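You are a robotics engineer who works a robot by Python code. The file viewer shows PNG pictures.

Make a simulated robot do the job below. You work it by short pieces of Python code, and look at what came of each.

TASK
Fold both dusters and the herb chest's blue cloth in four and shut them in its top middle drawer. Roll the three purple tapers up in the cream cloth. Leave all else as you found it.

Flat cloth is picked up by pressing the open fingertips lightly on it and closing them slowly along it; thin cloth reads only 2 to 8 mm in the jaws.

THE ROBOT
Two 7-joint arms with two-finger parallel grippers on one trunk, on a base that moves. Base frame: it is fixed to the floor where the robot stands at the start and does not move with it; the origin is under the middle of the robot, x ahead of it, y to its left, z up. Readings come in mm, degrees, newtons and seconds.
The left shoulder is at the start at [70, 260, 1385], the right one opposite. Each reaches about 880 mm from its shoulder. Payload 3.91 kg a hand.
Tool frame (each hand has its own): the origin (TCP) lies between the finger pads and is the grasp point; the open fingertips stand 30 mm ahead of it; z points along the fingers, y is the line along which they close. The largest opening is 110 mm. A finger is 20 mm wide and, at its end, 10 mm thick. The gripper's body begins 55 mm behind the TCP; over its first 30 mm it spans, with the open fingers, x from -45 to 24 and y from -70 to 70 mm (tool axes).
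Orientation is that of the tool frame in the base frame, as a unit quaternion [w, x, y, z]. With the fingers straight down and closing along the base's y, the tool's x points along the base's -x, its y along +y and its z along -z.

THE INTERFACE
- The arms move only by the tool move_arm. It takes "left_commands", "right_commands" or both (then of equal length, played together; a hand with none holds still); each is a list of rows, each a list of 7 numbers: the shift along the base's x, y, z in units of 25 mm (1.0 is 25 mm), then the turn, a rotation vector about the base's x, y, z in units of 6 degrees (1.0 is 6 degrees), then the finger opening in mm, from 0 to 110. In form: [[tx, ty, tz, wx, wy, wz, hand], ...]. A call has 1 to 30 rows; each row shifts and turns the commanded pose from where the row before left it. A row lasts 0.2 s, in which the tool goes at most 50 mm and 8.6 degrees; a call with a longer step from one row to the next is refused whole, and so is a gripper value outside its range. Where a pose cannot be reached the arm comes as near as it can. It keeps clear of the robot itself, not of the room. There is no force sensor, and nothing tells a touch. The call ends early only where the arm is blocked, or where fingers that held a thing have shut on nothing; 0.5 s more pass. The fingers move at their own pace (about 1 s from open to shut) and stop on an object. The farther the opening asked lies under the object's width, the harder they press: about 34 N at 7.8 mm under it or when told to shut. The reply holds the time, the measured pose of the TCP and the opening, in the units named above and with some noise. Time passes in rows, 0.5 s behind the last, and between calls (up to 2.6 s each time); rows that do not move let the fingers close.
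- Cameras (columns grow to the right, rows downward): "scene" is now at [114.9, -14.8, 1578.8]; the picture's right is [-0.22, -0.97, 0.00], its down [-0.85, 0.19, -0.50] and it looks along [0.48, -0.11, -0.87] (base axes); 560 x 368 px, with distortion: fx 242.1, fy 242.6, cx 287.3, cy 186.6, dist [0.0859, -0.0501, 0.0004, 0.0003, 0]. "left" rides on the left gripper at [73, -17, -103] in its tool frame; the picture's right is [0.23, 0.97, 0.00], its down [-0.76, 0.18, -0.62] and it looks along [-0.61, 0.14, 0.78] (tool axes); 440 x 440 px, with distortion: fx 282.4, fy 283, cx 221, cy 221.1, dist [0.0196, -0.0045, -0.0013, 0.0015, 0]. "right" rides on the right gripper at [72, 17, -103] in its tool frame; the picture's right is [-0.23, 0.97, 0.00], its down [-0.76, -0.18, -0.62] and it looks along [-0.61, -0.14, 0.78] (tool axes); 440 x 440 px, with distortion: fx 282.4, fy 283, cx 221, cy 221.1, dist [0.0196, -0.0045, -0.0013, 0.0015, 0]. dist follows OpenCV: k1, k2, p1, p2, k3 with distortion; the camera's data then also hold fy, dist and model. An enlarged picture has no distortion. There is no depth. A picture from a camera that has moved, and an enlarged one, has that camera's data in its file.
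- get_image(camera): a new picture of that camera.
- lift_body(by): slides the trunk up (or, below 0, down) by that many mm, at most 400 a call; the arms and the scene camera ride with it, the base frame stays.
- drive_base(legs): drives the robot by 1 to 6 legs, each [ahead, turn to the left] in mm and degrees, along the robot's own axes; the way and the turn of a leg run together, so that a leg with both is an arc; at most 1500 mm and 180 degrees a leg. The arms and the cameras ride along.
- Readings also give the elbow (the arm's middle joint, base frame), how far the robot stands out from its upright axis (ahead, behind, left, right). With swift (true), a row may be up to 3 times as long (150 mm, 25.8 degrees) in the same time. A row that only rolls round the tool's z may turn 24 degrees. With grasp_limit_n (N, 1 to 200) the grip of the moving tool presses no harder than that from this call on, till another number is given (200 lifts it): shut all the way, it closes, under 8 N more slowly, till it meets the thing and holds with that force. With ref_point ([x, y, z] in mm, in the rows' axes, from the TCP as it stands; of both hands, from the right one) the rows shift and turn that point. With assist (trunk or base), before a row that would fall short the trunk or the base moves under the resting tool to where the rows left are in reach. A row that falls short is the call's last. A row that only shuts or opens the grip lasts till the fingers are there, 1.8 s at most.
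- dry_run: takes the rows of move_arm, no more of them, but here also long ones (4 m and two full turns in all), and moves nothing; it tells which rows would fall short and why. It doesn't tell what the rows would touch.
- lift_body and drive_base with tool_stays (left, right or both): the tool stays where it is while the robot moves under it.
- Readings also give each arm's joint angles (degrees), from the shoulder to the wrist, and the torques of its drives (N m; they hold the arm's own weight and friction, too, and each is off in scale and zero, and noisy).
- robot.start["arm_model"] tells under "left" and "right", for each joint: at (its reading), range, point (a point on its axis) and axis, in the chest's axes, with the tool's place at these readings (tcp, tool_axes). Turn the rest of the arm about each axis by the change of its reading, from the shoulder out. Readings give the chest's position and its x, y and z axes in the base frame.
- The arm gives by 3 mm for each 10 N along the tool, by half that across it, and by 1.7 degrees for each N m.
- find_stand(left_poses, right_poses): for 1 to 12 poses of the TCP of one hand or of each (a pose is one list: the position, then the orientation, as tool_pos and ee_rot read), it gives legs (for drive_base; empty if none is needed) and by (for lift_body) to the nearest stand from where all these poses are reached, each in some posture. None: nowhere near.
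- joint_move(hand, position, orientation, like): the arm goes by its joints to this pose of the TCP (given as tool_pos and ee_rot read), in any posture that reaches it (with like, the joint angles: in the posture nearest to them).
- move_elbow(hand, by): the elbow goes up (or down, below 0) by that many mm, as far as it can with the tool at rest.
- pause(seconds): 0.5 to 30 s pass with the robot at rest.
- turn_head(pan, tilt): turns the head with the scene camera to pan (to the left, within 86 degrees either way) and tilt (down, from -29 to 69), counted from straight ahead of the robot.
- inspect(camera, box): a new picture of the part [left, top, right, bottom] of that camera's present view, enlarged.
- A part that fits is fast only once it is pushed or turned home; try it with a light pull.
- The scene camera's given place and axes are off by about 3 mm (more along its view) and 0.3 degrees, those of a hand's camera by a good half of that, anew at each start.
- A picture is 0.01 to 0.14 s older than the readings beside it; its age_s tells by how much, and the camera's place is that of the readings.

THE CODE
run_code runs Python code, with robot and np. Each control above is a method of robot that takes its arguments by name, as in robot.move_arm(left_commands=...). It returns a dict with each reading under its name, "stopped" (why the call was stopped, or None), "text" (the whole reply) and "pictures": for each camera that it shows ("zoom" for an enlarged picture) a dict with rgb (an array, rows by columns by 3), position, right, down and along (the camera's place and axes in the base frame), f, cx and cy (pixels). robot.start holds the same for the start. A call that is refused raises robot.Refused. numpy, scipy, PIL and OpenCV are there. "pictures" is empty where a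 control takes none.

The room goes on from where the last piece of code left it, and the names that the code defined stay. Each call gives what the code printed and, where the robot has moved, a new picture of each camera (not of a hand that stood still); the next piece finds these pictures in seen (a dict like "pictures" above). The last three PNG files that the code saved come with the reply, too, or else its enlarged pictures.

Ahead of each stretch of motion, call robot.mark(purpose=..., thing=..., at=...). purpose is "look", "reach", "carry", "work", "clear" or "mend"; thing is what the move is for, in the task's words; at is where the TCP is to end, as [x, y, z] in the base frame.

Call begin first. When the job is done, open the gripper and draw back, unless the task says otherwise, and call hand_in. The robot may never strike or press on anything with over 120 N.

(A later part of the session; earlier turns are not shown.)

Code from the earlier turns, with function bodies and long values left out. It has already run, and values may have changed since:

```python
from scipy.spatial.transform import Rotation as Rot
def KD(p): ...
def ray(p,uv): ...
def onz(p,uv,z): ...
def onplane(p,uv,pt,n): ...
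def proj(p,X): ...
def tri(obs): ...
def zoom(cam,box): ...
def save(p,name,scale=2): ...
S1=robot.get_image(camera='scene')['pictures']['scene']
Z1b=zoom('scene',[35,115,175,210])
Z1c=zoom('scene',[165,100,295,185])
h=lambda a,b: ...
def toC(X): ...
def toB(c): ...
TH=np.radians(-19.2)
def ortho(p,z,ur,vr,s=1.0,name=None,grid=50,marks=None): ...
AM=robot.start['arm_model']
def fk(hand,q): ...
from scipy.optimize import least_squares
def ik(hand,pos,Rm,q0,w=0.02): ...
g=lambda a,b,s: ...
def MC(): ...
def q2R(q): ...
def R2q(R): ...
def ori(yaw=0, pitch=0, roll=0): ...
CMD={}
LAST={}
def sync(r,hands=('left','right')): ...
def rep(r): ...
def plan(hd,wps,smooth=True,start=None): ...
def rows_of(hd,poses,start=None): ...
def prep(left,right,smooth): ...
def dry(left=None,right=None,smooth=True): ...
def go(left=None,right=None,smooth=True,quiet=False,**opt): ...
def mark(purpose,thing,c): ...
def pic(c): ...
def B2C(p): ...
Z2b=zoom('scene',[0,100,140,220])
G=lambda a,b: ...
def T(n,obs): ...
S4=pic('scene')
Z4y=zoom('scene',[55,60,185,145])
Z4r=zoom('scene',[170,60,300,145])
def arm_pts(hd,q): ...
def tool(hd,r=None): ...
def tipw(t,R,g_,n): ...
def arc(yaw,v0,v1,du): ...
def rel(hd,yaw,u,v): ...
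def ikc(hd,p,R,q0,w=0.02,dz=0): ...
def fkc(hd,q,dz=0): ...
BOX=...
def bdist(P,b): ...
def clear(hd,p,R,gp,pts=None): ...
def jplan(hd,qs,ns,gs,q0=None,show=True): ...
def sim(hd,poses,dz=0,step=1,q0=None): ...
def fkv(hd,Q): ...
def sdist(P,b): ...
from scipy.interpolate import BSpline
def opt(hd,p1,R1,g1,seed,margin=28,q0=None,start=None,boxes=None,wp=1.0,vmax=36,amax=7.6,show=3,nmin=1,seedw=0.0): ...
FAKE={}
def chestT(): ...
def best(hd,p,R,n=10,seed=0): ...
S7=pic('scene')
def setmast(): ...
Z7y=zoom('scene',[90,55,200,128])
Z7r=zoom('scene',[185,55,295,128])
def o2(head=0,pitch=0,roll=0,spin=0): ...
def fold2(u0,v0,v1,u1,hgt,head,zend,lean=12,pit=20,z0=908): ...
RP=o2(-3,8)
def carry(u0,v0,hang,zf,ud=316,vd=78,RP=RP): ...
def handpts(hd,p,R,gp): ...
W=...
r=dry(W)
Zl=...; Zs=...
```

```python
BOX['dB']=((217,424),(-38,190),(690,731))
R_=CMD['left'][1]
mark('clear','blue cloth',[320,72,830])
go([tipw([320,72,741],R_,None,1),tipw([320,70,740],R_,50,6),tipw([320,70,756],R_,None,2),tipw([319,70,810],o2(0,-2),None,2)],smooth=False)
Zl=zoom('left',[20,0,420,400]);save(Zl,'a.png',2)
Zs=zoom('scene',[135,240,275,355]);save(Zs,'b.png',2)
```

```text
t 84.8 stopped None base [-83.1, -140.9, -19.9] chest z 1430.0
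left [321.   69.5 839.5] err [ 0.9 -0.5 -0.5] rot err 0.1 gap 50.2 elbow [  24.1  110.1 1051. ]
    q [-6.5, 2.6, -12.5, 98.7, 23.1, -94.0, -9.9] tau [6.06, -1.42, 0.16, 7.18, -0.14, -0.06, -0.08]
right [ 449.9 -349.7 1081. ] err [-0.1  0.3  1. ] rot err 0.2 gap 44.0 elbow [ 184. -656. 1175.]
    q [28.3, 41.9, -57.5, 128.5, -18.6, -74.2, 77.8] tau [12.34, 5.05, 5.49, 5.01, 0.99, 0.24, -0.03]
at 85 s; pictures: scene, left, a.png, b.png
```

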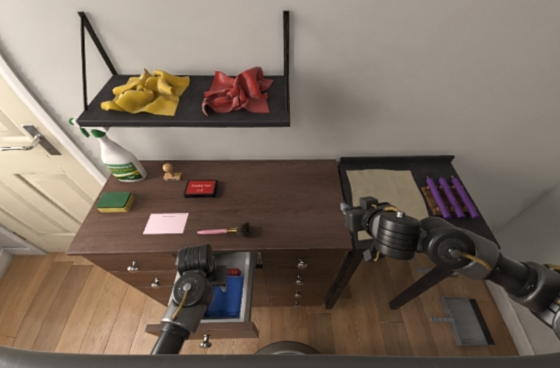

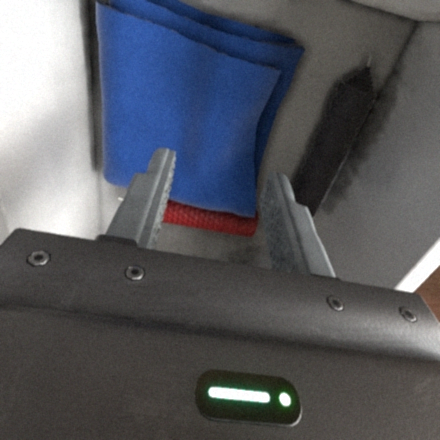

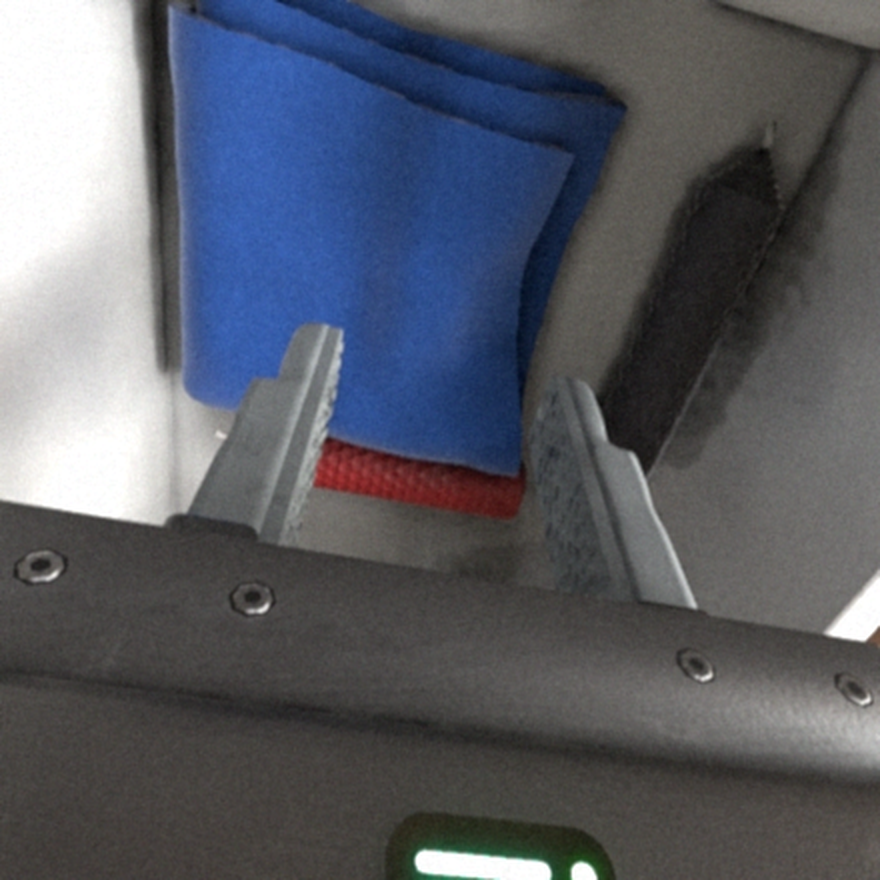

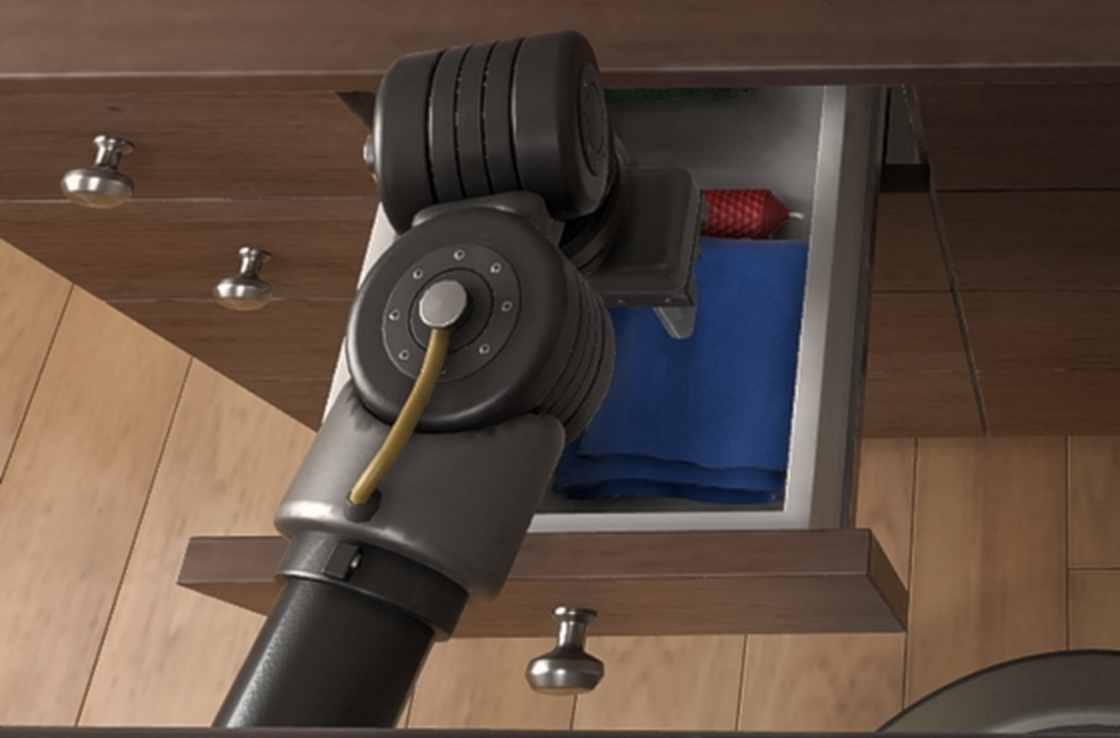

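```python
save(Z7r,'a.png',2);save(Z2b,'b.png',2);save(Z7y,'c.png',2)
```

```text
at 85 s; pictures: a.png, b.png, c.png
```

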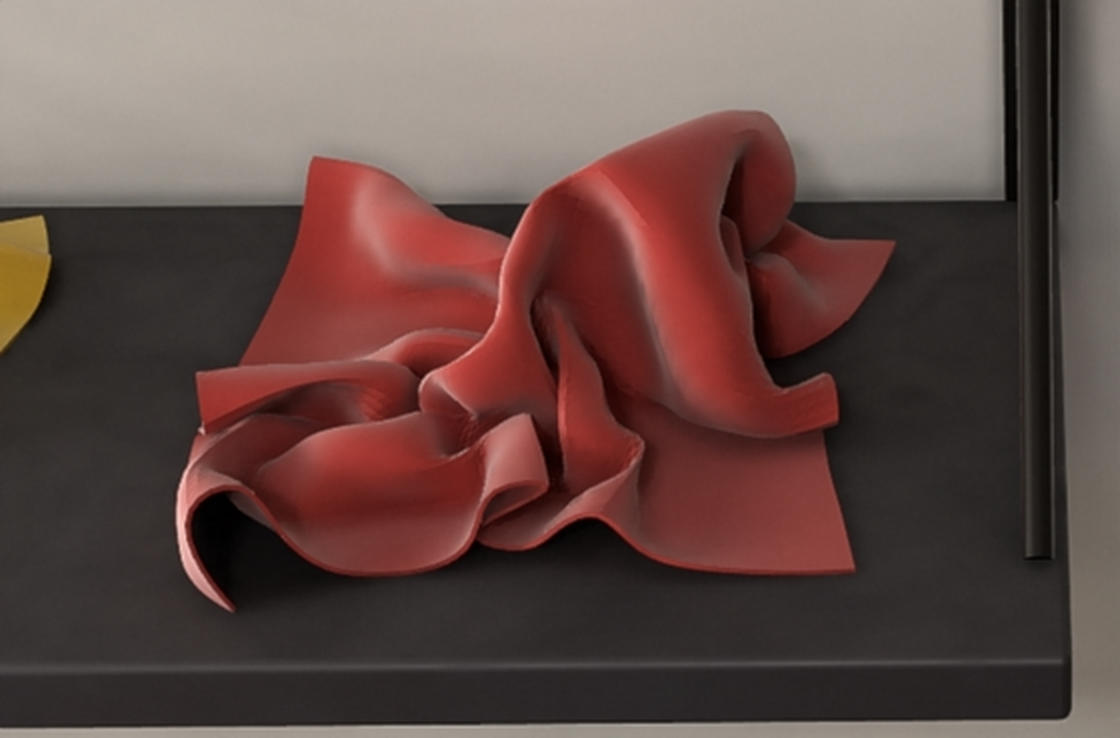

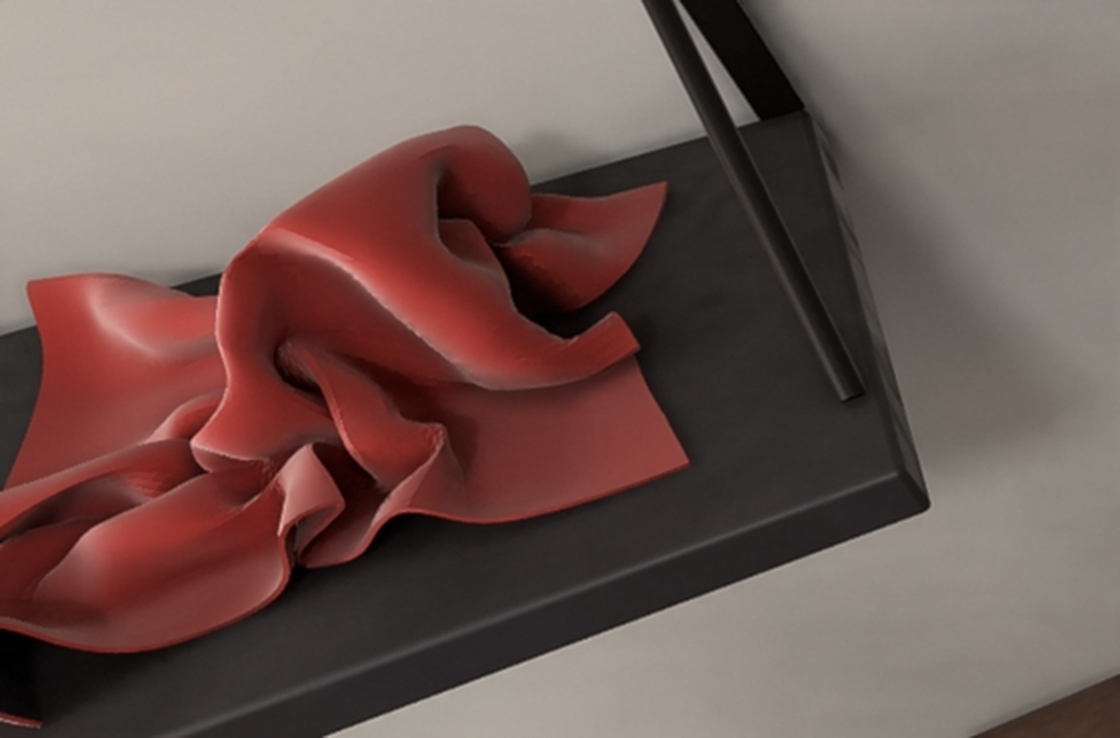

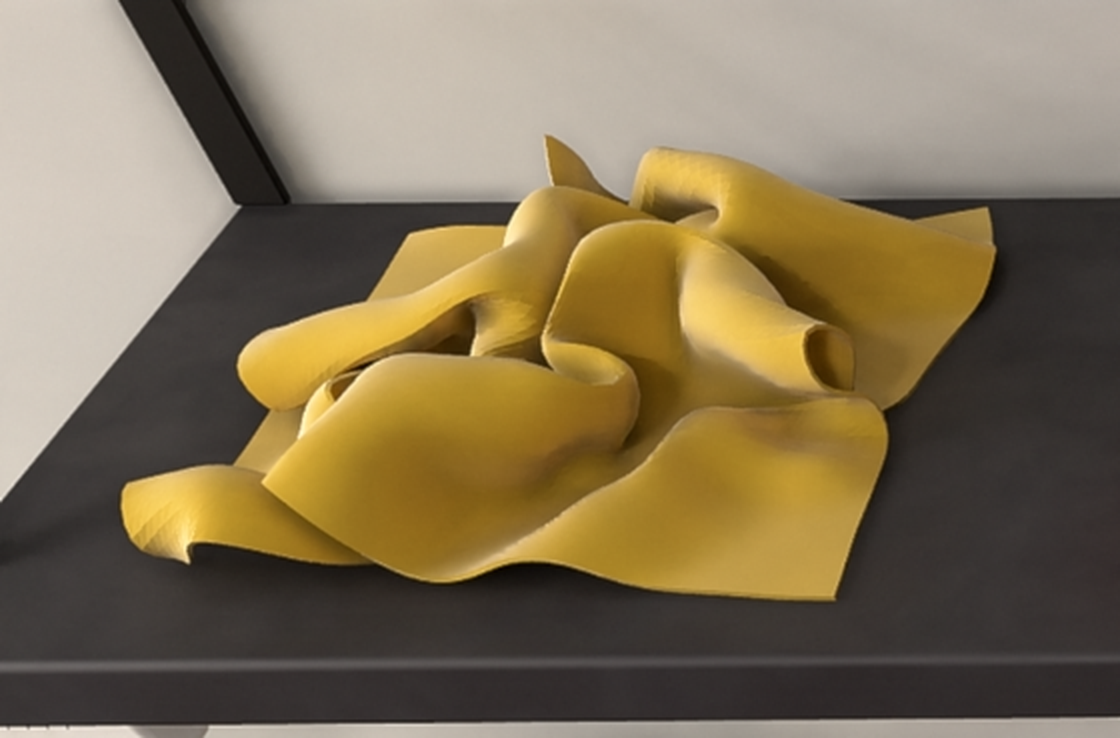

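```python
def T3(n,a,b,c,Z=(None,)):
    return T(n,[(z,h(*uv)) for z,uv in zip(Z,(a,b,c))])
ZR=(Z1c,Z4r,Z7r);ZY=(Z1b,Z4y,Z7y)
E=[]
for n,a,b,c in [('red FL tip',(243,609),(193,590),(234,611)),('arch left',(137,470),(135,490),(178,510)),('arch in',(203,520),(146,510),(188,530)),('arch top',(228,494),(182,474),(228,487)),('low1',(335,556),(320,553),(365,575)),('low2',(430,530),(410,540),(450,562)),('loop',(512,442),(508,460),(546,482)),('low3',(470,505),(470,526),(505,549)),('bump',(565,462),(553,497),(595,517)),('low4',(630,488),(650,547),(690,569)),('red FR',(791,463),(819,547),(856,570)),
   ('red right edge',(710,367),(789,404),(823,432)),('red BL',(165,225),(291,130),(314,156)),('red BR',(687,212),(863,211),(895,240)),('left fold',(142,413),(162,349),(197,373))]:
    E.append(T3(n,a,b,c,ZR))
print('front edge >',np.linalg.norm(np.diff(np.array(E[:1]+E[2:11]),axis=0),axis=1).sum())
for n,a,b,c in [('yel FR',(918,490),(825,585),(836,599)),('yel FL tip',(245,594),(163,545),(189,562)),('yel FL bump',(167,538),(90,475),(122,492)),('yel FL notch',(252,573),(165,529),(195,543)),('yel point',(328,502),(230,468),(262,484)),('yel BL',(357,280),(432,203),(410,234)),('yel BR',(914,167),(1011,176),(989,208)),('yel spike',(512,168),(554,106),(545,135))]:
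    T3(n,a,b,c,ZY)
T('shelf FR top',[(Z1c,h(1003,497)),(Z4r,h(1030,643)),(Z7r,h(1066,658)),(Z2b,h(900,471))])
T('shelf FR bot',[(Z1c,h(1005,545)),(Z4r,h(1034,696)),(Z7r,h(1070,717)),(Z2b,h(928,511))])
T('rod foot',[(Z1c,h(936,425)),(Z4r,h(1002,537)),(Z7r,h(1038,558)),(Z2b,h(852,398))])
T('rod top',[(S4,G(714,14)),(S7,G(715,30)),(S1,h(501,124))])
```

```text
red FL tip [ 608.3   30.8 1259.2] [0.4, 0.3, 0.5]
arch left [ 627.8   44.6 1281.1] [11.9, 5.8, 6.1]
arch in [ 602.8   32.7 1288.2] [3.6, 1.4, 2.4]
arch top [ 615.1   26.1 1289. ] [1.4, 1.1, 0.6]
low1 [ 632.9    5.5 1252. ] [1.1, 1.4, 1.7]
low2 [ 623.9  -20.1 1261.5] [0.1, 0.5, 0.6]
loop [ 630.1  -46.5 1279.9] [0.1, 0.4, 0.3]
low3 [ 634.   -32.4 1258.7] [1.0, 0.5, 0.6]
bump [ 619.5  -58.6 1277.1] [0.1, 0.6, 0.7]
low4 [ 635.2  -77.1 1251.8] [1.8, 1.3, 1.3]
red FR [ 621.7 -120.9 1260.2] [0.1, 0.4, 0.5]
red right edge [ 676.2 -110.8 1263.5] [0.8, 0.7, 0.3]
red BL [ 776.7   33.1 1286.5] [0.1, 0.2, 0.3]
red BR [ 773.2 -127.  1263. ] [0.2, 0.3, 0.3]
left fold [ 672.8   45.8 1283.8] [0.4, 0.2, 0.4]
front edge > 293.4320138152172
yel FR [ 609.8  114.7 1259.4] [0.4, 0.2, 0.4]
yel FL tip [ 620.6  274.7 1263.8] [0.1, 0.3, 0.3]
yel FL bump [ 626.4  284.2 1280.1] [0.9, 0.2, 0.7]
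yel FL notch [ 619.   269.3 1270.2] [0.5, 0.3, 0.4]
yel point [ 621.9  246.  1284.7] [0.5, 0.0, 0.5]
yel BL [ 781.9  282.9 1260.6] [0.6, 0.3, 0.5]
yel BR [ 793.8  119.9 1261. ] [0.4, 0.3, 0.5]
yel spike [ 761.1  219.4 1299.3] [0.4, 0.1, 0.3]
shelf FR top [ 591.9 -173.3 1255.1] [0.7, 1.3, 0.6, 1.0]
shelf FR bot [ 590.9 -173.9 1238.5] [0.4, 0.7, 0.1, 0.7]
rod foot [ 630.6 -166.6 1256.7] [0.5, 1.0, 0.2, 0.6]
rod top [ 797.  -165.2 1416.8] [0.1, 0.1, 0.2]
at 85 s; pictures: none, as the robot has not moved
```

```python
BOX['shelf']=((590,830),(-176,347),(1238,1258))
RLs=o2(-18,56);RRs=o2(26,52)
def low2tip(c,R): return np.array(c,float)-10*R[:,0]
tL=low2tip([622,29,1265],RLs);tR=low2tip([639,-95,1257.5],RRs)
print(tL,tR)
preL=tL-30*RLs[:,2]-38*RLs[:,2]+[0,0,8];preR=tR-30*RRs[:,2]-25*RRs[:,2]+[0,0,14]
w1=plan('left',[([322,70,895],o2(0,4),None,2)]);q1=sim('left',w1,step=9)
JL=w1+opt('left',preL,RLs,54,[40,0,-12,110,0,-98,5],margin=35,q0=q1,start=w1[-1],seedw=.3,show=4);qL=opt.q
JR=opt('right',preR,RRs,36,[55,-5,-45,90,0,-95,10],margin=35,seedw=.3,show=4,nmin=len(JL));qR=opt.q
r=dry(JL,JR)
def hh(pl,Rl,pr,Rr,gl=40,gr=40):
    A=handpts('left',pl,Rl,gl);B=handpts('right',pr,Rr,gr);return np.linalg.norm(A[:,None]-B[None],axis=2).min()
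print('hand-hand',hh(tL-30*RLs[:,2],RLs,tR-30*RRs[:,2],RRs,54,36))
def both(path):
    # rows: u,vc,z,sep,pitch,n
    L=[tipw([u,vc+s/2,z],o2(-18,p),None,n) for u,vc,z,s,p,n in path];R=[tipw([u,vc-s/2,z],o2(24,p),None,n) for u,vc,z,s,p,n in path];return L,R
wl,wr=both([(615,-33,1310,135,64,2),(560,-35,1400,160,80,3),(505,-45,1440,175,92,3),(485,-140,1380,185,90,3),(470,-215,1250,190,80,4),(480,-215,1190,190,72,2),(610,-215,1060,190,52,5),(470,-215,915,190,45,6)])
sim('left',plan('left',wl,start=JL[-1]),step=2,q0=qL);sim('right',plan('right',wr,start=JR[-1]),step=2,q0=qR);
```

```text
[ 627.3   27.3 1273.3] [ 644.5  -92.3 1265.4]
1 [321.   70.  867.5] q [ -7.8   4.9 -14.7 105.4  23.6 -96.2  -7.4] e0 elb [  16.4  124.3 1051.8] chest 46
2 [322.  70. 895.] q [ -8.4   7.4 -16.9 111.5  23.6 -98.1  -4.5] e0 elb [  12.1  139.4 1053.4] chest 67
opt left rows 15 len 506 straight 494 turn 57 q end [  37.9  -10.3    3.5  123.1   17.7 -107.8  -33.1] end err 0.0
1 [341.6  68.4 922.4] q [ -8.    6.9 -15.7 115.7  23.4 -97.   -6.9] e0 elb [  15.2  136.7 1052.9] chest 53
5 [ 410.1   62.6 1038.5] q [  -0.3    4.2  -11.8  127.4   23.6 -100.3  -16. ] e0 elb [  66.3  120.3 1052.1] chest 103
9 [ 470.7   56.5 1158.9] q [  12.8    1.5   -9.3  133.1   25.3 -105.1  -23.7] e0 elb [ 151.4  103.2 1067.8] shelf 114
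13 [ 521.6   49.9 1283.7] q [  29.2   -0.9   -7.2  133.1   27.4 -109.3  -30. ] e0 elb [ 248.6   86.7 1114.7] shelf 33
15 [ 573.7   44.7 1319.3] q [  38.2   -4.4   -4.1  123.    29.7 -108.2  -35.7] e0 elb [ 294.5   65.3 1152.6] shelf 36
opt right rows 17 len 387 straight 368 turn 24 q end [ 55.8 -15.  -46.6  90.6  81.5 -98.7 -50. ] end err 6.9
1 [ 458.5 -335.8 1095.6] q [ 32.6  40.8 -62.  128.6 -14.8 -76.4  76.5] e0 elb [ 204.9 -649.5 1181.6] chest 167
5 [ 491.5 -282.2 1161.5] q [ 25.3  22.1 -42.2 127.9 -12.3 -84.6  49.4] e0 elb [ 203.8 -546.4 1116. ] shelf 134
9 [ 523.3 -230.8 1229.8] q [ 27.3   3.3 -31.1 124.1  -8.1 -91.4  25.5] e0 elb [ 228.6 -429.  1105.8] shelf 52
13 [ 557.2 -183.3 1299.4] q [ 34.5 -11.6 -22.8 116.6  -6.5 -95.4   9.6] e0 elb [ 264.4 -335.6 1142.8] shelf 30
17 [ 605.6 -111.3 1313.2] q [ 56.  -14.5 -47.3  90.9  81.  -99.1 -48.7] e9 elb [ 343.5 -307.9 1246. ] shelf 29
left_commands 17 max step 33.7 mm 6.1 deg
right_commands 17 max step 22.8 mm 1.9 deg
left hand would fall short: row 8, 9, 10, 11, 12, 13, 14, 15, 16, 17 (row 8: the arm would meet the robot's body; short by 11.0 mm and 1.0 degrees; another posture of the arm reaches the last pose; with assist the robot looks for a place from which the rows are in reach)
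hand-hand 35.29893175936307
1 [ 586.2   43.1 1320.4] q [  37.7   -8.4   -0.9  121.6   31.9 -102.8  -42.3] e0 elb [ 290.1   40.4 1152.7] shelf 39
3 [ 578.6   45.8 1342.4] q [ 37.5 -14.5   3.3 125.7  40.1 -98.2 -56.4] e0 elb [ 284.5    3.3 1158.1] shelf 64
5 [ 531.9   54.1 1405.2] q [  39.7  -14.3    3.3  137.2   40.  -102.4  -54.2] e0 elb [ 294.9    4.7 1167.4] shelf 134
7 [ 491.    53.1 1433.7] q [  42.   -14.5    2.2  141.    47.9 -102.5  -60. ] e25 elb [ 304.9    2.5 1178.4] shelf 175
9 [ 468.    32.8 1429. ] q [ 40.2 -14.5  -4.7 141.   58.  -96.7 -65.8] e51 elb [ 296.3   -1.  1170.9] torso 171
11 [ 456.5  -38.2 1380. ] q [ 18.9  -7.3 -15.8 141.   -0.  -70.1  -1.5] e39 elb [ 186.3   41.3 1085.6] torso 134
13 [ 446.8  -85.9 1320.3] q [  9.  -14.5 -33.2 141.   40.9 -62.  -43.5] e21 elb [ 118.7  -12.8 1076.5] torso 85
15 [ 441.9 -110.9 1255.2] q [  5.1 -12.4 -42.9 139.5  56.5 -56.7 -52.7] e0 elb [  91.2   -3.1 1068.4] torso 70
17 [ 452.9 -111.2 1199.3] q [  5.   -7.9 -42.6 133.4  55.5 -58.9 -45.3] e0 elb [  91.6   26.2 1061.4] torso 97
19 [ 506.3 -111.8 1149.4] q [  9.9  -3.5 -36.2 120.5  37.3 -63.7 -22.9] e0 elb [ 126.5   57.1 1063.4] shelf 102
21 [ 574.8 -112.5 1102.2] q [ 14.8  -9.4 -21.7 103.8  15.5 -64.1 -13.1] e0 elb [ 159.3   25.  1078.2] shelf 69
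23 [ 584.3 -112.9 1054.6] q [ 15.3 -10.4 -19.1  96.   12.6 -62.2 -12.2] e0 elb [ 162.3   19.8 1080.4] shelf 91
25 [ 556.3 -113.2 1007. ] q [ 10.5  -9.6 -20.2  94.7  13.  -58.4 -12.1] e0 elb [ 132.6   24.6 1070.2] chest 78
27 [ 494.9 -113.4  959.7] q [  1.8  -7.8 -24.1  97.7  16.8 -54.8 -13.5] e0 elb [  76.7   35.2 1057.9] chest 30
28 [ 449.8 -113.4  936.2] q [ -4.3  -6.6 -26.7 100.3  19.8 -52.3 -15. ] e0 elb [  36.7   42.  1054.7] chest 6
1 [ 599.9 -111.3 1316.2] q [ 43.1 -14.5 -32.8 101.4  14.7 -87.8  -0.1] e4 elb [ 299.1 -313.2 1183.5] shelf 34
3 [ 575.  -114.3 1344.4] q [ 43.4  -7.9 -41.7 110.   19.4 -82.    6. ] e0 elb [ 304.4 -352.1 1175.5] shelf 67
5 [ 533.  -127.  1405.2] q [ 56.8   5.1 -58.8 121.   25.1 -84.   24.5] e0 elb [ 357.1 -431.9 1235.6] shelf 134
7 [ 492.2 -136.9 1433.7] q [ 82.2  17.3 -83.2 129.7  11.2 -87.3  70.6] e0 elb [ 397.7 -508.5 1383.4] shelf 175
9 [ 469.1 -169.6 1429. ] q [ 92.9  22.5 -91.7 137.   -8.1 -89.7 100.4] e0 elb [ 390.8 -541.7 1447.5] torso 156
11 [ 457.6 -244.7 1380. ] q [ 128.4    6.7 -140.6  141.   -22.7  -93.1  169. ] e21 elb [ 342.2 -449.  1646.1] torso 161
13 [ 447.9 -295.8 1320.3] q [ 105.4   22.4 -121.6  141.   -52.3  -95.5  169. ] e42 elb [ 381.2 -544.7 1510. ] shelf 159
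15 [ 443.  -322.  1255.2] q [  87.7   28.6 -110.4  141.   -68.5  -98.3  169. ] e42 elb [ 374.7 -580.8 1405.2] torso 152
17 [ 453.9 -321.6 1199.3] q [ 76.3  31.8 -97.7 141.  -81.  -90.1 169. ] e29 elb [ 356.2 -598.3 1346. ] torso 152
19 [ 507.2 -320.8 1149.4] q [ 77.4  28.7 -98.2 132.5 -81.  -80.2 169. ] e60 elb [ 366.7 -579.7 1350.3] shelf 156
21 [ 575.7 -319.9 1102.2] q [ 69.3  40.9 -99.2 107.6  -9.5 -44.5  92.2] e0 elb [ 313.  -649.2 1317.5] shelf 147
23 [ 585.2 -319.4 1054.6] q [  67.6   37.4 -100.1   99.8  -12.9  -40.4   94.3] e0 elb [ 321.9 -629.8 1303.5] chest 126
25 [ 557.1 -319.  1007. ] q [  63.1   36.7 -103.    98.9   -7.6  -41.5   90.9] e0 elb [ 312.4 -626.2 1278.6] chest 78
27 [ 495.7 -318.7  959.7] q [  56.9   37.4 -107.5  102.6    2.4  -46.1   84.6] e0 elb [ 290.5 -630.7 1248.6] chest 30
28 [ 450.6 -318.6  936.2] q [  52.7   38.  -111.1  105.5   11.5  -49.2   78.2] e0 elb [ 273.4 -633.8 1229.6] chest 6
at 85 s; pictures: scene
```

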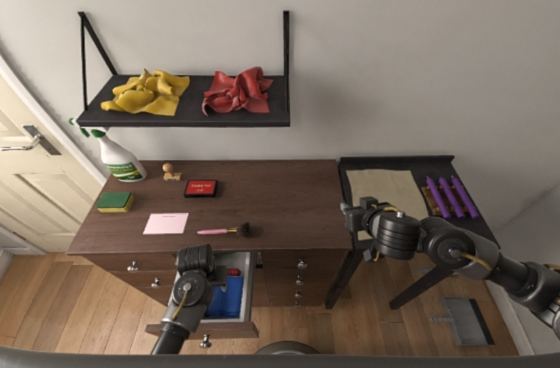

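```python
def planar(r,z,p):
    w=np.array([r-220*np.sin(np.radians(p)),z+220*np.cos(np.radians(p))-1430]);d=np.linalg.norm(w);a,b=379.6,311.2
    if d>a+b: return None
    j4=180-np.degrees(np.arccos((a*a+b*b-d*d)/(2*a*b)));al=np.degrees(np.arctan2(w[0],-w[1]));be=np.degrees(np.arccos((d*d+b*b-a*a)/(2*d*b)))
    return j4+10.4,p-(al+be+5.7)
for z in (1440,1400,1350,1300,1265,1200,1100,1000,915):
    s='%d: '%z
    for r in (420,460,500,540,580,620,700):
        ok=[p for p in range(0,130,2) if planar(r,z,p) and planar(r,z,p)[0]<141 and planar(r,z,p)[1]>-98]
        s+='r%d %s  '%(r,(ok[0],ok[-1]) if ok else '--')
    print(s)
print(planar(593,1273,56),best('left',tL-30*RLs[:,2],o2(-7,56),3))
```

```text
1440: r420 --  r460 (124, 128)  r500 (108, 128)  r540 (80, 128)  r580 (76, 128)  r620 (70, 128)  r700 (58, 128)  
1400: r420 (128, 128)  r460 (118, 128)  r500 (104, 128)  r540 (76, 128)  r580 (72, 128)  r620 (66, 128)  r700 (54, 128)  
1350: r420 (120, 128)  r460 (110, 128)  r500 (94, 128)  r540 (70, 128)  r580 (66, 128)  r620 (62, 128)  r700 (50, 128)  
1300: r420 (110, 128)  r460 (100, 128)  r500 (68, 128)  r540 (64, 128)  r580 (60, 128)  r620 (56, 128)  r700 (44, 128)  
1265: r420 (104, 128)  r460 (92, 128)  r500 (62, 128)  r540 (60, 128)  r580 (56, 128)  r620 (52, 128)  r700 (38, 128)  
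1200: r420 (88, 128)  r460 (56, 128)  r500 (54, 128)  r540 (50, 128)  r580 (48, 128)  r620 (44, 128)  r700 (28, 128)  
1100: r420 (42, 128)  r460 (40, 128)  r500 (38, 128)  r540 (36, 128)  r580 (32, 128)  r620 (28, 128)  r700 (6, 124)  
1000: r420 (26, 128)  r460 (26, 128)  r500 (24, 128)  r540 (20, 128)  r580 (14, 126)  r620 (0, 120)  r700 (12, 104)  
915: r420 (12, 126)  r460 (10, 122)  r500 (6, 118)  r540 (0, 112)  r580 (0, 106)  r620 (0, 100)  r700 (24, 84)  
(np.float64(117.93546568397208), np.float64(-96.43301081082845)) (np.False_, np.float64(-18.37750764805139), array([ 35.9,   2.3, -14.3, 117.4,  20.9, -96.6, -10.1]))
at 85 s; pictures: none, as the robot has not moved
```

```python
def shoulder(hd):
    c,A=chestT();return toC(c+A@np.array([70,260 if hd=='left' else -260,0]))
def inpl(hd,t,p,d=3):
    s=shoulder(hd);a=np.degrees(np.arctan2(t[1]-s[1],t[0]-s[0]));return o2(a+(d if hd=='left' else -d),p)
def both(path,ph=0,d=3):
    e=np.array([-np.sin(np.radians(ph)),np.cos(np.radians(ph)),0]);L=[];R=[]
    for u,vc,z,s,p,n in path:
        a=np.array([u,vc,z])+e*s/2;b=np.array([u,vc,z])-e*s/2
        L.append(tipw(a,inpl('left',a,p,d),None,n));R.append(tipw(b,inpl('right',b,p,d),None,n))
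    return L,R
FAKE['s']=(-35,-160,10,1430);setmast()
RLs=inpl('left',[627,27],58);RRs=inpl('right',[644,-92],54)
print([np.degrees(np.arctan2(R_[1,2],R_[0,2])) for R_ in (RLs,RRs)])
tL=low2tip([622,29,1265],RLs);tR=low2tip([639,-95,1257.5],RRs)
qL,_=ikc('left',tL-30*RLs[:,2],RLs,[40,-5,-15,105,0,-92,0]);qR,_=ikc('right',tR-30*RRs[:,2],RRs,[45,-5,-15,95,0,-92,0]);print(qL,qR)
wl,wr=both([(622,-33,1310,130,68,2),(580,-45,1420,160,86,3),(545,-57,1520,180,100,4)],10)
qL=sim('left',plan('left',wl,start=(tL-30*RLs[:,2],RLs,0)),step=2,q0=qL);qR=sim('right',plan('right',wr,start=(tR-30*RRs[:,2],RRs,0)),step=2,q0=qR)
FAKE['s']=(-35,-160,-6,1430)
sl=fkc('left',qL);sr=fkc('right',qR);print(sl[0],sr[0])
wl,wr=both([(520,-215,1350,185,88,5),(475,-215,1200,190,72,5),(610,-215,1060,190,55,5),(470,-215,915,190,46,6)],0)
sim('left',plan('left',wl,start=(sl[0],sl[1],0)),step=2,q0=qL);sim('right',plan('right',wr,start=(sr[0],sr[1],0)),step=2,q0=qR)
FAKE.clear()
```

```text
[np.float64(-4.251287116136859), np.float64(25.903486084404406)]
[ 38.4  -5.7 -20.4 107.7   3.1 -88.1   6.6] [ 39.4  -8.1 -20.6 105.5   2.7 -91.4   6. ]
1 [ 593.6   31.8 1302.2] q [ 37.3  -3.5 -22.5 111.4   3.9 -85.1   8.4] e0 elb [ 242.3  117.8 1147.7] shelf 22
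3 [ 568.3   34.3 1350.6] q [ 39.1   3.9 -29.5 119.8   7.3 -81.4  14.9] e0 elb [ 242.6  163.9 1153.3] shelf 75
5 [ 536.3   36.1 1422.1] q [ 54.5  21.5 -48.7 127.9   9.6 -80.6  39.7] e0 elb [ 269.5  276.5 1237.6] shelf 154
7 [ 515.    35.8 1473.7] q [ 67.6  28.6 -56.9 131.7  -0.6 -82.   61.7] e0 elb [ 281.5  320.7 1314.6] torso 194
9 [ 499.9   34.2 1514.8] q [ 81.9  32.3 -62.3 133.6 -26.7 -82.7  96.1] e0 elb [ 285.9  342.4 1397.4] torso 182
1 [ 616.6 -105.2 1299.6] q [ 38.   -5.7 -23.  109.6   3.4 -86.4   7.9] e0 elb [ 320.4 -311.4 1152.1] shelf 18
3 [ 595.8 -116.8 1351.8] q [ 39.7   2.2 -30.8 118.4   7.6 -80.7  14.4] e0 elb [ 337.3 -357.5 1155.8] shelf 76
5 [ 566.9 -136.7 1422.1] q [ 54.7  19.9 -50.  127.1  13.4 -80.   36. ] e0 elb [ 401.3 -455.3 1236. ] shelf 134
7 [ 547.7 -149.3 1473.7] q [ 70.1  29.1 -61.1 131.3   3.6 -81.6  61.1] e0 elb [ 430.3 -504.9 1327.2] shelf 166
9 [ 533.9 -158.2 1514.8] q [ 85.3  33.3 -67.2 133.6 -23.5 -82.6  97.3] e0 elb [ 437.6 -527.8 1414.8] shelf 191
[ 532.7 -120.7 1514.8] [ 512.3 -315.1 1514.8]
1 [ 524.9 -118.3 1480.3] q [ 80.4  32.9 -64.3 136.2 -32.7 -84.5 103.3] e0 elb [ 409.5  238.  1388.2] shelf 173
3 [ 508.7 -114.  1413.8] q [ 76.4  33.1 -67.8 139.9 -42.9 -88.2 114.9] e0 elb [ 405.1  239.  1363. ] shelf 155
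5 [ 492.2 -111.3 1351. ] q [ 109.8   24.8 -122.8  141.   -23.2  -95.5  142.6] e1 elb [ 413.2  190.4 1534.2] shelf 106
7 [ 471.  -109.6 1292.4] q [ 115.4   10.2 -144.   141.   -10.4  -98.2  153.2] e5 elb [ 415.   103.6 1568.6] shelf 91
9 [ 452.1 -108.5 1236.7] q [ 107.9    9.8 -144.   141.   -13.   -98.7  153.6] e2 elb [ 430.    99.4 1522.1] shelf 105
11 [ 463.3 -108.8 1182. ] q [ 102.8   10.6 -144.   135.2  -15.4  -91.8  154.7] e0 elb [ 436.7  103.9 1488.5] shelf 110
13 [ 538.2 -111.  1128.5] q [  98.4   15.6 -144.   118.5   -1.3  -71.8  137.7] e0 elb [ 437.6  136.3 1459.4] shelf 79
15 [ 586.6 -112.4 1077.2] q [  92.6   15.5 -137.4  103.9  -15.   -58.   144.6] e0 elb [ 439.1  133.3 1424.1] shelf 79
17 [ 573.6 -112.3 1028.2] q [  88.6   13.4 -142.2  100.    -7.6  -55.5  140.5] e0 elb [ 438.7  121.5 1396.4] shelf 98
19 [ 530.2 -112.   981. ] q [  82.6   13.1 -144.   100.6   -1.6  -57.8  134.4] e0 elb [ 433.2  121.  1357.5] chest 52
21 [ 450.3 -111.1  935.8] q [  72.6   15.1 -144.   104.8   12.   -65.   117.8] e0 elb [ 414.1  135.7 1295.7] chest 6
1 [ 509.6 -314.2 1480.3] q [ 85.8  33.4 -70.4 135.  -33.8 -84.1 109.8] e0 elb [ 318.2 -643.5 1416.1] torso 186
3 [ 501.3 -313.1 1413.8] q [ 83.8  32.4 -75.7 137.  -46.7 -87.3 125.5] e0 elb [ 321.4 -637.4 1401.6] torso 177
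5 [ 490.5 -312.7 1351. ] q [ 80.7  31.1 -81.  137.8 -55.2 -90.3 136.6] e0 elb [ 324.  -629.4 1380.2] shelf 164
7 [ 471.  -313.7 1292.4] q [ 75.4  31.5 -84.2 138.9 -54.2 -91.6 136.2] e0 elb [ 316.3 -630.7 1347.9] torso 150
9 [ 450.6 -315.1 1236.7] q [ 70.9  31.5 -87.7 139.  -55.4 -92.2 138.4] e0 elb [ 308.5 -629.7 1320.7] torso 135
11 [ 461.4 -315.2 1182. ] q [ 73.4  27.4 -95.4 132.1 -67.4 -88.  156.8] e0 elb [ 325.1 -606.7 1327.5] torso 157
13 [ 536.8 -314.1 1128.5] q [ 100.1   11.4 -144.   114.1   -8.9  -68.   147.2] e0 elb [ 372.6 -521.3 1470.9] shelf 142
15 [ 585.7 -313.4 1077.2] q [  94.8    9.3 -141.4   98.5  -14.6  -53.   149.5] e0 elb [ 378.1 -507.2 1437.3] shelf 139
17 [ 572.6 -313.4 1028.2] q [  89.8    8.2 -144.    94.8  -10.1  -51.3  146.3] e0 elb [ 378.5 -501.4 1404. ] chest 100
19 [ 529.1 -313.6  981. ] q [  83.6    9.9 -144.    96.3   -5.9  -54.6  140. ] e0 elb [ 371.1 -511.8 1363.1] chest 52
21 [ 448.8 -314.1  935.8] q [  74.6   13.9 -144.   102.3    5.6  -62.8  125.6] e0 elb [ 349.3 -535.8 1307.2] chest 6
at 85 s; pictures: none, as the robot has not moved
```

```python
def nat(hd,t,p,q0=None,sw=6,roll=0):
    t=np.array(t,float);s=shoulder(hd);rg=np.array(AM[hd]['range']);sg=1 if hd=='left' else -1
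    q0=np.array([30,0,-20,110,0,-75,0.]) if q0 is None else q0
    def f(q):
        P,R,pts=fkv(hd,q[None]);P,R,pts=P[0],R[0],pts[0]
        w=pts[5]-s;w/=np.linalg.norm(w);n=np.cross([0,0,1.],w);n/=np.linalg.norm(n);e=pts[3]-s;e-=w*(e@w);e/=np.linalg.norm(e)
        return np.r_[P+30*R[:,2]-t,(np.degrees(np.arccos(np.clip(-R[2,2],-1,1)))-p)*5,R[2,1]*300,q[4]*0.3,(np.degrees(np.arcsin(e@n))*sg-sw)*0.3]
    so=least_squares(f,np.clip(q0,rg[:,0]+3.1,rg[:,1]-3.1),bounds=(rg[:,0]+3,rg[:,1]-3));R=fkv(hd,so.x[None])[1][0]
    return o2(np.degrees(np.arctan2(-R[0,1],R[1,1])),p)
def headof(R): return np.degrees(np.arctan2(-R[0,1],R[1,1]))
def both(path,ph=0,sw=6):
    e=np.array([-np.sin(np.radians(ph)),np.cos(np.radians(ph)),0]);L=[];R=[]
    for u,vc,z,s,p,n in path:
        a=np.array([u,vc,z])+e*s/2;b=np.array([u,vc,z])-e*s/2
        L.append(tipw(a,nat('left',a,p,sw=sw),None,n));R.append(tipw(b,nat('right',b,p,sw=sw),None,n))
    print('headings',[(round(headof(a[1])),round(headof(b[1]))) for a,b in zip(L,R)])
    return L,R
FAKE['s']=(-35,-160,10,1430);setmast()
RLs=nat('left',[627,27,1273],58);RRs=nat('right',[644,-92,1265],54);print(headof(RLs),headof(RRs))
tL=low2tip([622,29,1265],RLs);tR=low2tip([639,-95,1257.5],RRs)
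qL,_=ikc('left',tL-30*RLs[:,2],RLs,[40,-5,-15,105,0,-92,0]);qR,_=ikc('right',tR-30*RRs[:,2],RRs,[45,-5,-15,95,0,-92,0]);print(qL,qR)
wl,wr=both([(622,-33,1310,130,70,2),(580,-45,1420,160,92,3),(545,-57,1520,180,110,4)],10)
qL=sim('left',plan('left',wl,start=(tL-30*RLs[:,2],RLs,0)),step=2,q0=qL);qR=sim('right',plan('right',wr,start=(tR-30*RRs[:,2],RRs,0)),step=2,q0=qR)
FAKE['s']=(-35,-160,-6,1430)
sl=fkc('left',qL);sr=fkc('right',qR);print(sl[0],sr[0])
wl,wr=both([(525,-215,1350,185,90,5),(480,-215,1200,190,72,5),(610,-215,1060,190,55,5),(470,-215,915,190,46,6)],0)
sim('left',plan('left',wl,start=(sl[0],sl[1],0)),step=2,q0=qL);sim('right',plan('right',wr,start=(sr[0],sr[1],0)),step=2,q0=qR)
FAKE.clear()
```

```text
-4.992147606356545 26.07821505474281
[ 37.9  -6.9 -18.7 107.8   2.5 -88.    4.8] [ 39.3  -8.3 -20.3 105.5   2.5 -91.3   5.6]
headings [(-6, 28), (-8, 29), (-9, 29)]
1 [ 593.4   32.5 1301.8] q [ 35.6  -6.1 -18.8 111.7   2.3 -83.5   4.7] e0 elb [ 236.2  101.2 1142.3] shelf 22
3 [ 568.    35.6 1348.9] q [ 32.7  -5.3 -18.4 120.3   1.7 -75.8   4.2] e0 elb [ 221.   104.  1129.8] shelf 75
5 [ 536.4   37.8 1419. ] q [ 32.9  -5.4 -17.1 128.   -0.7 -69.    5.4] e0 elb [ 222.3  104.  1130.8] shelf 154
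7 [ 515.8   37.6 1469.5] q [ 35.3  -5.5 -16.8 131.4  -1.3 -65.6   6.8] e0 elb [ 234.2  106.1 1140.5] torso 167
9 [ 501.5   36.2 1509.7] q [ 36.8  -6.2 -16.5 132.5  -1.  -59.3   6.4] e0 elb [ 242.1  102.8 1147.4] torso 166
1 [ 616.6 -105.7 1299.1] q [ 36.7  -7.3 -20.6 110.    2.3 -85.    5.3] e0 elb [ 311.8 -303.3 1147.6] shelf 18
3 [ 596.  -118.2 1350.2] q [ 33.5  -5.9 -20.4 119.    2.1 -75.2   4.7] e0 elb [ 298.3 -314.8 1133.3] shelf 76
5 [ 567.6 -138.3 1419. ] q [ 33.4  -5.4 -18.8 127.2  -0.  -68.5   6. ] e0 elb [ 298.9 -319.2 1132.4] shelf 117
7 [ 549.1 -150.8 1469.5] q [ 35.6  -5.2 -18.1 131.   -0.4 -65.3   6.9] e0 elb [ 310.5 -318.9 1141.5] shelf 143
9 [ 536.1 -159.5 1509.7] q [ 37.   -5.6 -17.4 132.4   0.1 -59.2   6.4] e0 elb [ 316.9 -315.2 1147.9] shelf 164
[ 534.8 -119.3 1509.7] [ 514.1 -316.9 1509.7]
headings [(-26, 14), (-28, 15), (-21, 10), (-28, 15)]
1 [ 528.  -116.7 1476.3] q [ 32.8  -4.8 -17.3 134.8  -1.4 -61.3   7. ] e0 elb [ 285.1   27.  1129.9] shelf 154
3 [ 513.4 -112.3 1411.5] q [ 25.1  -2.3 -18.6 138.1  -2.  -64.5   7.7] e0 elb [ 245.    46.7 1100.6] shelf 153
5 [ 498.  -109.5 1350. ] q [ 17.6  -1.2 -19.3 139.9  -2.4 -66.8   6.9] e0 elb [ 201.5   58.8 1078.6] shelf 102
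7 [ 477.  -107.9 1292. ] q [ 10.3   0.6 -20.7 141.   -1.8 -67.6   5.7] e0 elb [ 156.4   74.5 1062.8] shelf 85
9 [ 458.  -106.9 1236.6] q [  3.9   2.2 -22.1 140.6  -0.5 -67.8   4. ] e0 elb [ 116.3   88.8 1054.3] shelf 99
11 [ 468.5 -107.2 1182.1] q [  1.7   2.  -21.7 134.7   0.8 -66.9   2.2] e0 elb [ 101.6   88.8 1052.5] shelf 106
13 [ 540.5 -109.7 1128.6] q [  8.9   1.3 -18.4 118.2  -3.6 -64.5   7.2] e0 elb [ 149.1   80.8 1060.7] shelf 75
15 [ 587.  -111.3 1077.2] q [ 14.4   0.7 -19.2 104.2  -0.1 -62.8   6.6] e0 elb [ 183.2   73.4 1070.8] shelf 78
17 [ 573.7 -111.2 1028.2] q [ 11.5   0.8 -17.6 100.1  -4.9 -58.6   7.4] e0 elb [ 164.9   76.8 1065. ] chest 100
19 [ 530.2 -110.9  981. ] q [  5.4   2.2 -19.1 100.6  -5.3 -55.8   6.7] e0 elb [ 126.8   89.  1056. ] chest 52
21 [ 450.9 -109.9  935.8] q [ -4.7   4.5 -23.3 105.   -0.7 -52.9   3.2] e0 elb [  60.8  108.9 1050.8] chest 6
1 [ 512.3 -316.1 1476.3] q [ 33.2  -4.8 -18.  133.6  -0.2 -60.5   6.3] e0 elb [ 241.2 -409.4 1131.5] torso 165
3 [ 505.4 -315.  1411.5] q [ 26.   -3.1 -19.2 135.3  -0.5 -62.9   6.1] e0 elb [ 201.5 -415.5 1104. ] torso 151
5 [ 495.9 -314.6 1350. ] q [ 19.6  -1.5 -20.1 136.1  -0.8 -65.    6. ] e0 elb [ 162.8 -421.9 1083.7] torso 143
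7 [ 476.9 -315.5 1292. ] q [ 12.7   0.3 -20.8 137.2  -1.  -66.2   5.6] e0 elb [ 119.2 -428.5 1067.3] torso 132
9 [ 456.1 -316.9 1236.6] q [  6.3   1.8 -21.3 137.5  -1.1 -67.1   5. ] e0 elb [  77.2 -434.3 1057. ] torso 128
11 [ 466.3 -316.9 1182.1] q [  4.3   1.6 -21.2 131.5   0.2 -66.4   3.2] e0 elb [  64.5 -431.5 1054.8] torso 142
13 [ 538.9 -315.4 1128.6] q [ 11.8  -0.5 -19.5 113.9  -1.5 -63.4   5. ] e0 elb [ 113.9 -423.2 1065.7] shelf 145
15 [ 585.8 -314.4 1077.2] q [ 17.5  -1.9 -19.8  98.8   0.4 -61.1   4.8] e0 elb [ 150.6 -417.7 1078.6] shelf 143
17 [ 572.5 -314.5 1028.2] q [ 14.7  -1.5 -19.   95.1  -2.2 -57.4   5.1] e0 elb [ 132.8 -419.  1071.8] chest 100
19 [ 528.8 -314.7  981. ] q [  8.3   0.2 -19.9  96.4  -2.7 -55.2   4.8] e0 elb [  91.6 -425.7 1059.9] chest 52
21 [ 449.1 -315.4  935.8] q [ -2.4   3.4 -22.2 102.4  -0.5 -52.9   3.2] e0 elb [  19.  -438.2 1050.8] chest 6
at 85 s; pictures: none, as the robot has not moved
```

```python
import inspect as _i
def opt(hd,p1,R1,g1,seed,margin=28,q0=None,start=None,boxes=None,wp=1.0,vmax=38,amax=7.6,show=3,nmin=1,seedw=0.0):
    q0=np.array(LAST[hd+'_joint angles']) if q0 is None else np.array(q0,float);st=start or CMD[hd]
    p1=np.array(p1,float);q1,e=ikc(hd,p1,R1,seed);rg=np.array(AM[hd]['range']);boxes=boxes or BOX
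    nc=7;kn=np.r_[[0]*3,np.linspace(0,1,nc-2),[1]*3];s=np.linspace(0,1,25)
    Bm=lambda s:BSpline.design_matrix(s,kn,3).toarray();B=Bm(s)
    Hl=handpts(hd,np.zeros(3),np.eye(3),max(g1,st[2]))
    def dists(P,R,pts):
        H=np.einsum('nij,kj->nki',R,Hl)+P[:,None]
        A_=np.stack([pts[:,3],(pts[:,3]+pts[:,4])/2,pts[:,4],pts[:,5],P-110*R[:,:,2]],1)
        return np.concatenate([np.concatenate([sdist(H,b),sdist(A_,b)-50],1) for b in boxes.values()],1)
    d01=dists(*fkv(hd,np.array([q0,q1])));w=np.clip(s*5,0,1)[:,None];w2=np.clip((1-s)*5,0,1)[:,None]
    need=np.minimum(np.minimum(d01[0],margin)*(1-w)+margin*w,np.minimum(d01[1],margin)*(1-w2)+margin*w2)
    def f(x):
        C=np.r_[[q0],x.reshape(-1,7)];Q=B@C;P,R,pts=fkv(hd,Q)
        dR=(R[1:]-R[:-1]).reshape(-1)*57.3/1.41
        cam=np.maximum(0,(-Q[:,5]-96)-np.maximum(0,np.abs(Q[:,6]+15)-25)*0.7)
        return np.r_[np.diff(Q,axis=0).ravel()*1.0,np.diff(P,axis=0).ravel()*0.5*wp,dR*1.5*wp,np.maximum(0,need-dists(P,R,pts)).ravel()*1.5,cam*3,(P[-1]-p1)*20,(R[-1]-R1).ravel()*5000,(C[-1]-q1)*seedw]
    gv=(kn[1:-3]+kn[2:-2]+kn[3:-1])/3;x0=(q0+(q1-q0)*gv[1:,None])
    lo=np.tile(rg[:,0]+2.5,nc-1);hi=np.tile(rg[:,1]-2.5,nc-1)
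    so=least_squares(f,np.clip(x0.ravel(),lo+.1,hi-.1),bounds=(lo,hi),max_nfev=80)
    C=np.r_[[q0],so.x.reshape(-1,7)];ss=np.linspace(0,1,201);Q=Bm(ss)@C;P,R,pts=fkv(hd,Q)
    P=P+(st[0]-P[0])*(1-ss[:,None])+(p1-P[-1])*ss[:,None]
    da=Rot.from_matrix(R[1:]@R[:-1].transpose(0,2,1)).magnitude()*57.3
    L=np.r_[0,np.cumsum(np.maximum(np.maximum(np.linalg.norm(np.diff(P,axis=0),axis=1)/vmax,da/amax),np.abs(np.diff(Q,axis=0)).max(1)/14))]
    n=max(nmin,int(np.ceil(L[-1])));si=np.interp(np.linspace(0,L[-1],n+1)[1:],L,ss)
    Qn=Bm(si)@C;Pn,Rn,pn=fkv(hd,Qn);Pn=np.stack([np.interp(si,ss,P[:,i]) for i in range(3)],1)
    out=[(Pn[i],Rot.from_matrix(Rn[i]).as_matrix(),st[2]+(g1-st[2])*(i+1)/n) for i in range(n)];out[-1]=(p1,R1,g1)
    print('opt',hd,'rows',n,'len %.0f'%np.linalg.norm(np.diff(P,axis=0),axis=1).sum(),'straight %.0f'%np.linalg.norm(p1-st[0]),'turn %.0f'%da.sum(),'q end',Qn[-1],'end err %.1f'%np.linalg.norm(fkv(hd,Qn[-1:])[0][0]-p1))
    opt.q=sim(hd,out,step=show,q0=q0) if show else Qn[-1]
    return out
def turn_to(ph,legs=None):
    cur=LAST['robot x, y, heading'][2]-np.degrees(TH)
    r=robot.drive_base(legs=legs or [[0,round(ph-cur,1)]]);sync(r);setmast()
    print('base',toC([*r['robot x, y, heading'][:2],0]),'heading',round(r['robot x, y, heading'][2]-np.degrees(TH),1),r['stopped']);return r
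mark('reach','red duster',tL-30*RLs[:,2])
go([([324,70,900],o2(0,5),None,2),([345,65,965],o2(-4,20),54,3)],quiet=True)
r=turn_to(10)
RLs=nat('left',[627,27,1273],58);RRs=nat('right',[644,-92,1265],54);print(headof(RLs),headof(RRs))
tL=low2tip([622,29,1265],RLs);tR=low2tip([639,-95,1257.5],RRs)
preL=tL-68*RLs[:,2]+[0,0,8];preR=tR-55*RRs[:,2]+[0,0,14]
JL=opt('left',preL,RLs,54,[38,-7,-19,108,2,-88,5],margin=35,seedw=1,show=4);qL=opt.q
JR=opt('right',preR,RRs,36,[39,-8,-20,105,2,-91,5],margin=35,seedw=1,show=4,nmin=len(JL));qR=opt.q
r=dry(JL,JR)
Zs=zoom('scene',[150,250,350,368]);save(Zs,'a.png',2)
```

```text
base [ -36.7 -157.1    0. ] heading 9.6 None
-4.8582609328448125 26.149260774851843
opt left rows 13 len 461 straight 455 turn 43 q end [ 38.6  -6.3 -18.7 115.4   2.9 -96.1   5.1] end err 0.0
1 [320.5 123.  991.5] q [ -6.4  12.9 -22.7 126.9  24.3 -93.8  -2.2] e0 elb [ -35.6  176.5 1057.6] chest 94
5 [ 406.3   94.3 1100.7] q [  7.4  10.1 -25.2 130.7  20.6 -95.9   0.3] e0 elb [  55.5  172.7 1062. ] torso 158
9 [ 486.6   64.6 1213.7] q [ 23.3   5.3 -26.8 127.9  17.9 -96.    1.5] e0 elb [ 158.1  157.5 1093.6] shelf 80
13 [ 569.8   33.4 1317.5] q [ 40.3  -2.8 -25.1 115.2  16.6 -96.3  -1.2] e0 elb [ 256.4  120.5 1160.3] shelf 35
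opt right rows 13 len 401 straight 303 turn 50 q end [ 41.1  -9.1 -19.7 109.7   1.3 -97.5   6.3] end err 0.0
1 [ 495.5 -246.  1099.6] q [ 31.1  39.3 -56.5 127.2 -20.8 -75.9  76.9] e0 elb [ 286.3 -592.6 1173.2] shelf 143
5 [ 557.9 -211.4 1155.9] q [ 24.1  15.1 -24.  119.9 -37.8 -82.3  56.9] e0 elb [ 265.5 -460.9 1104.3] shelf 59
9 [ 586.8 -184.6 1288.3] q [ 32.    2.8 -13.6 122.6 -37.8 -85.   47.2] e0 elb [ 301.7 -378.5 1124.5] shelf 10
13 [ 604.3 -112.  1311.9] q [ 40.1 -14.5  -9.5 109.3 -22.3 -97.9  18.3] e0 elb [ 315.3 -263.9 1170.1] shelf 28
left_commands 13 max step 35.5 mm 3.9 deg
right_commands 13 max step 34.6 mm 6.9 deg
every row is in reach
at 88 s; pictures: scene, right, left, a.png
```

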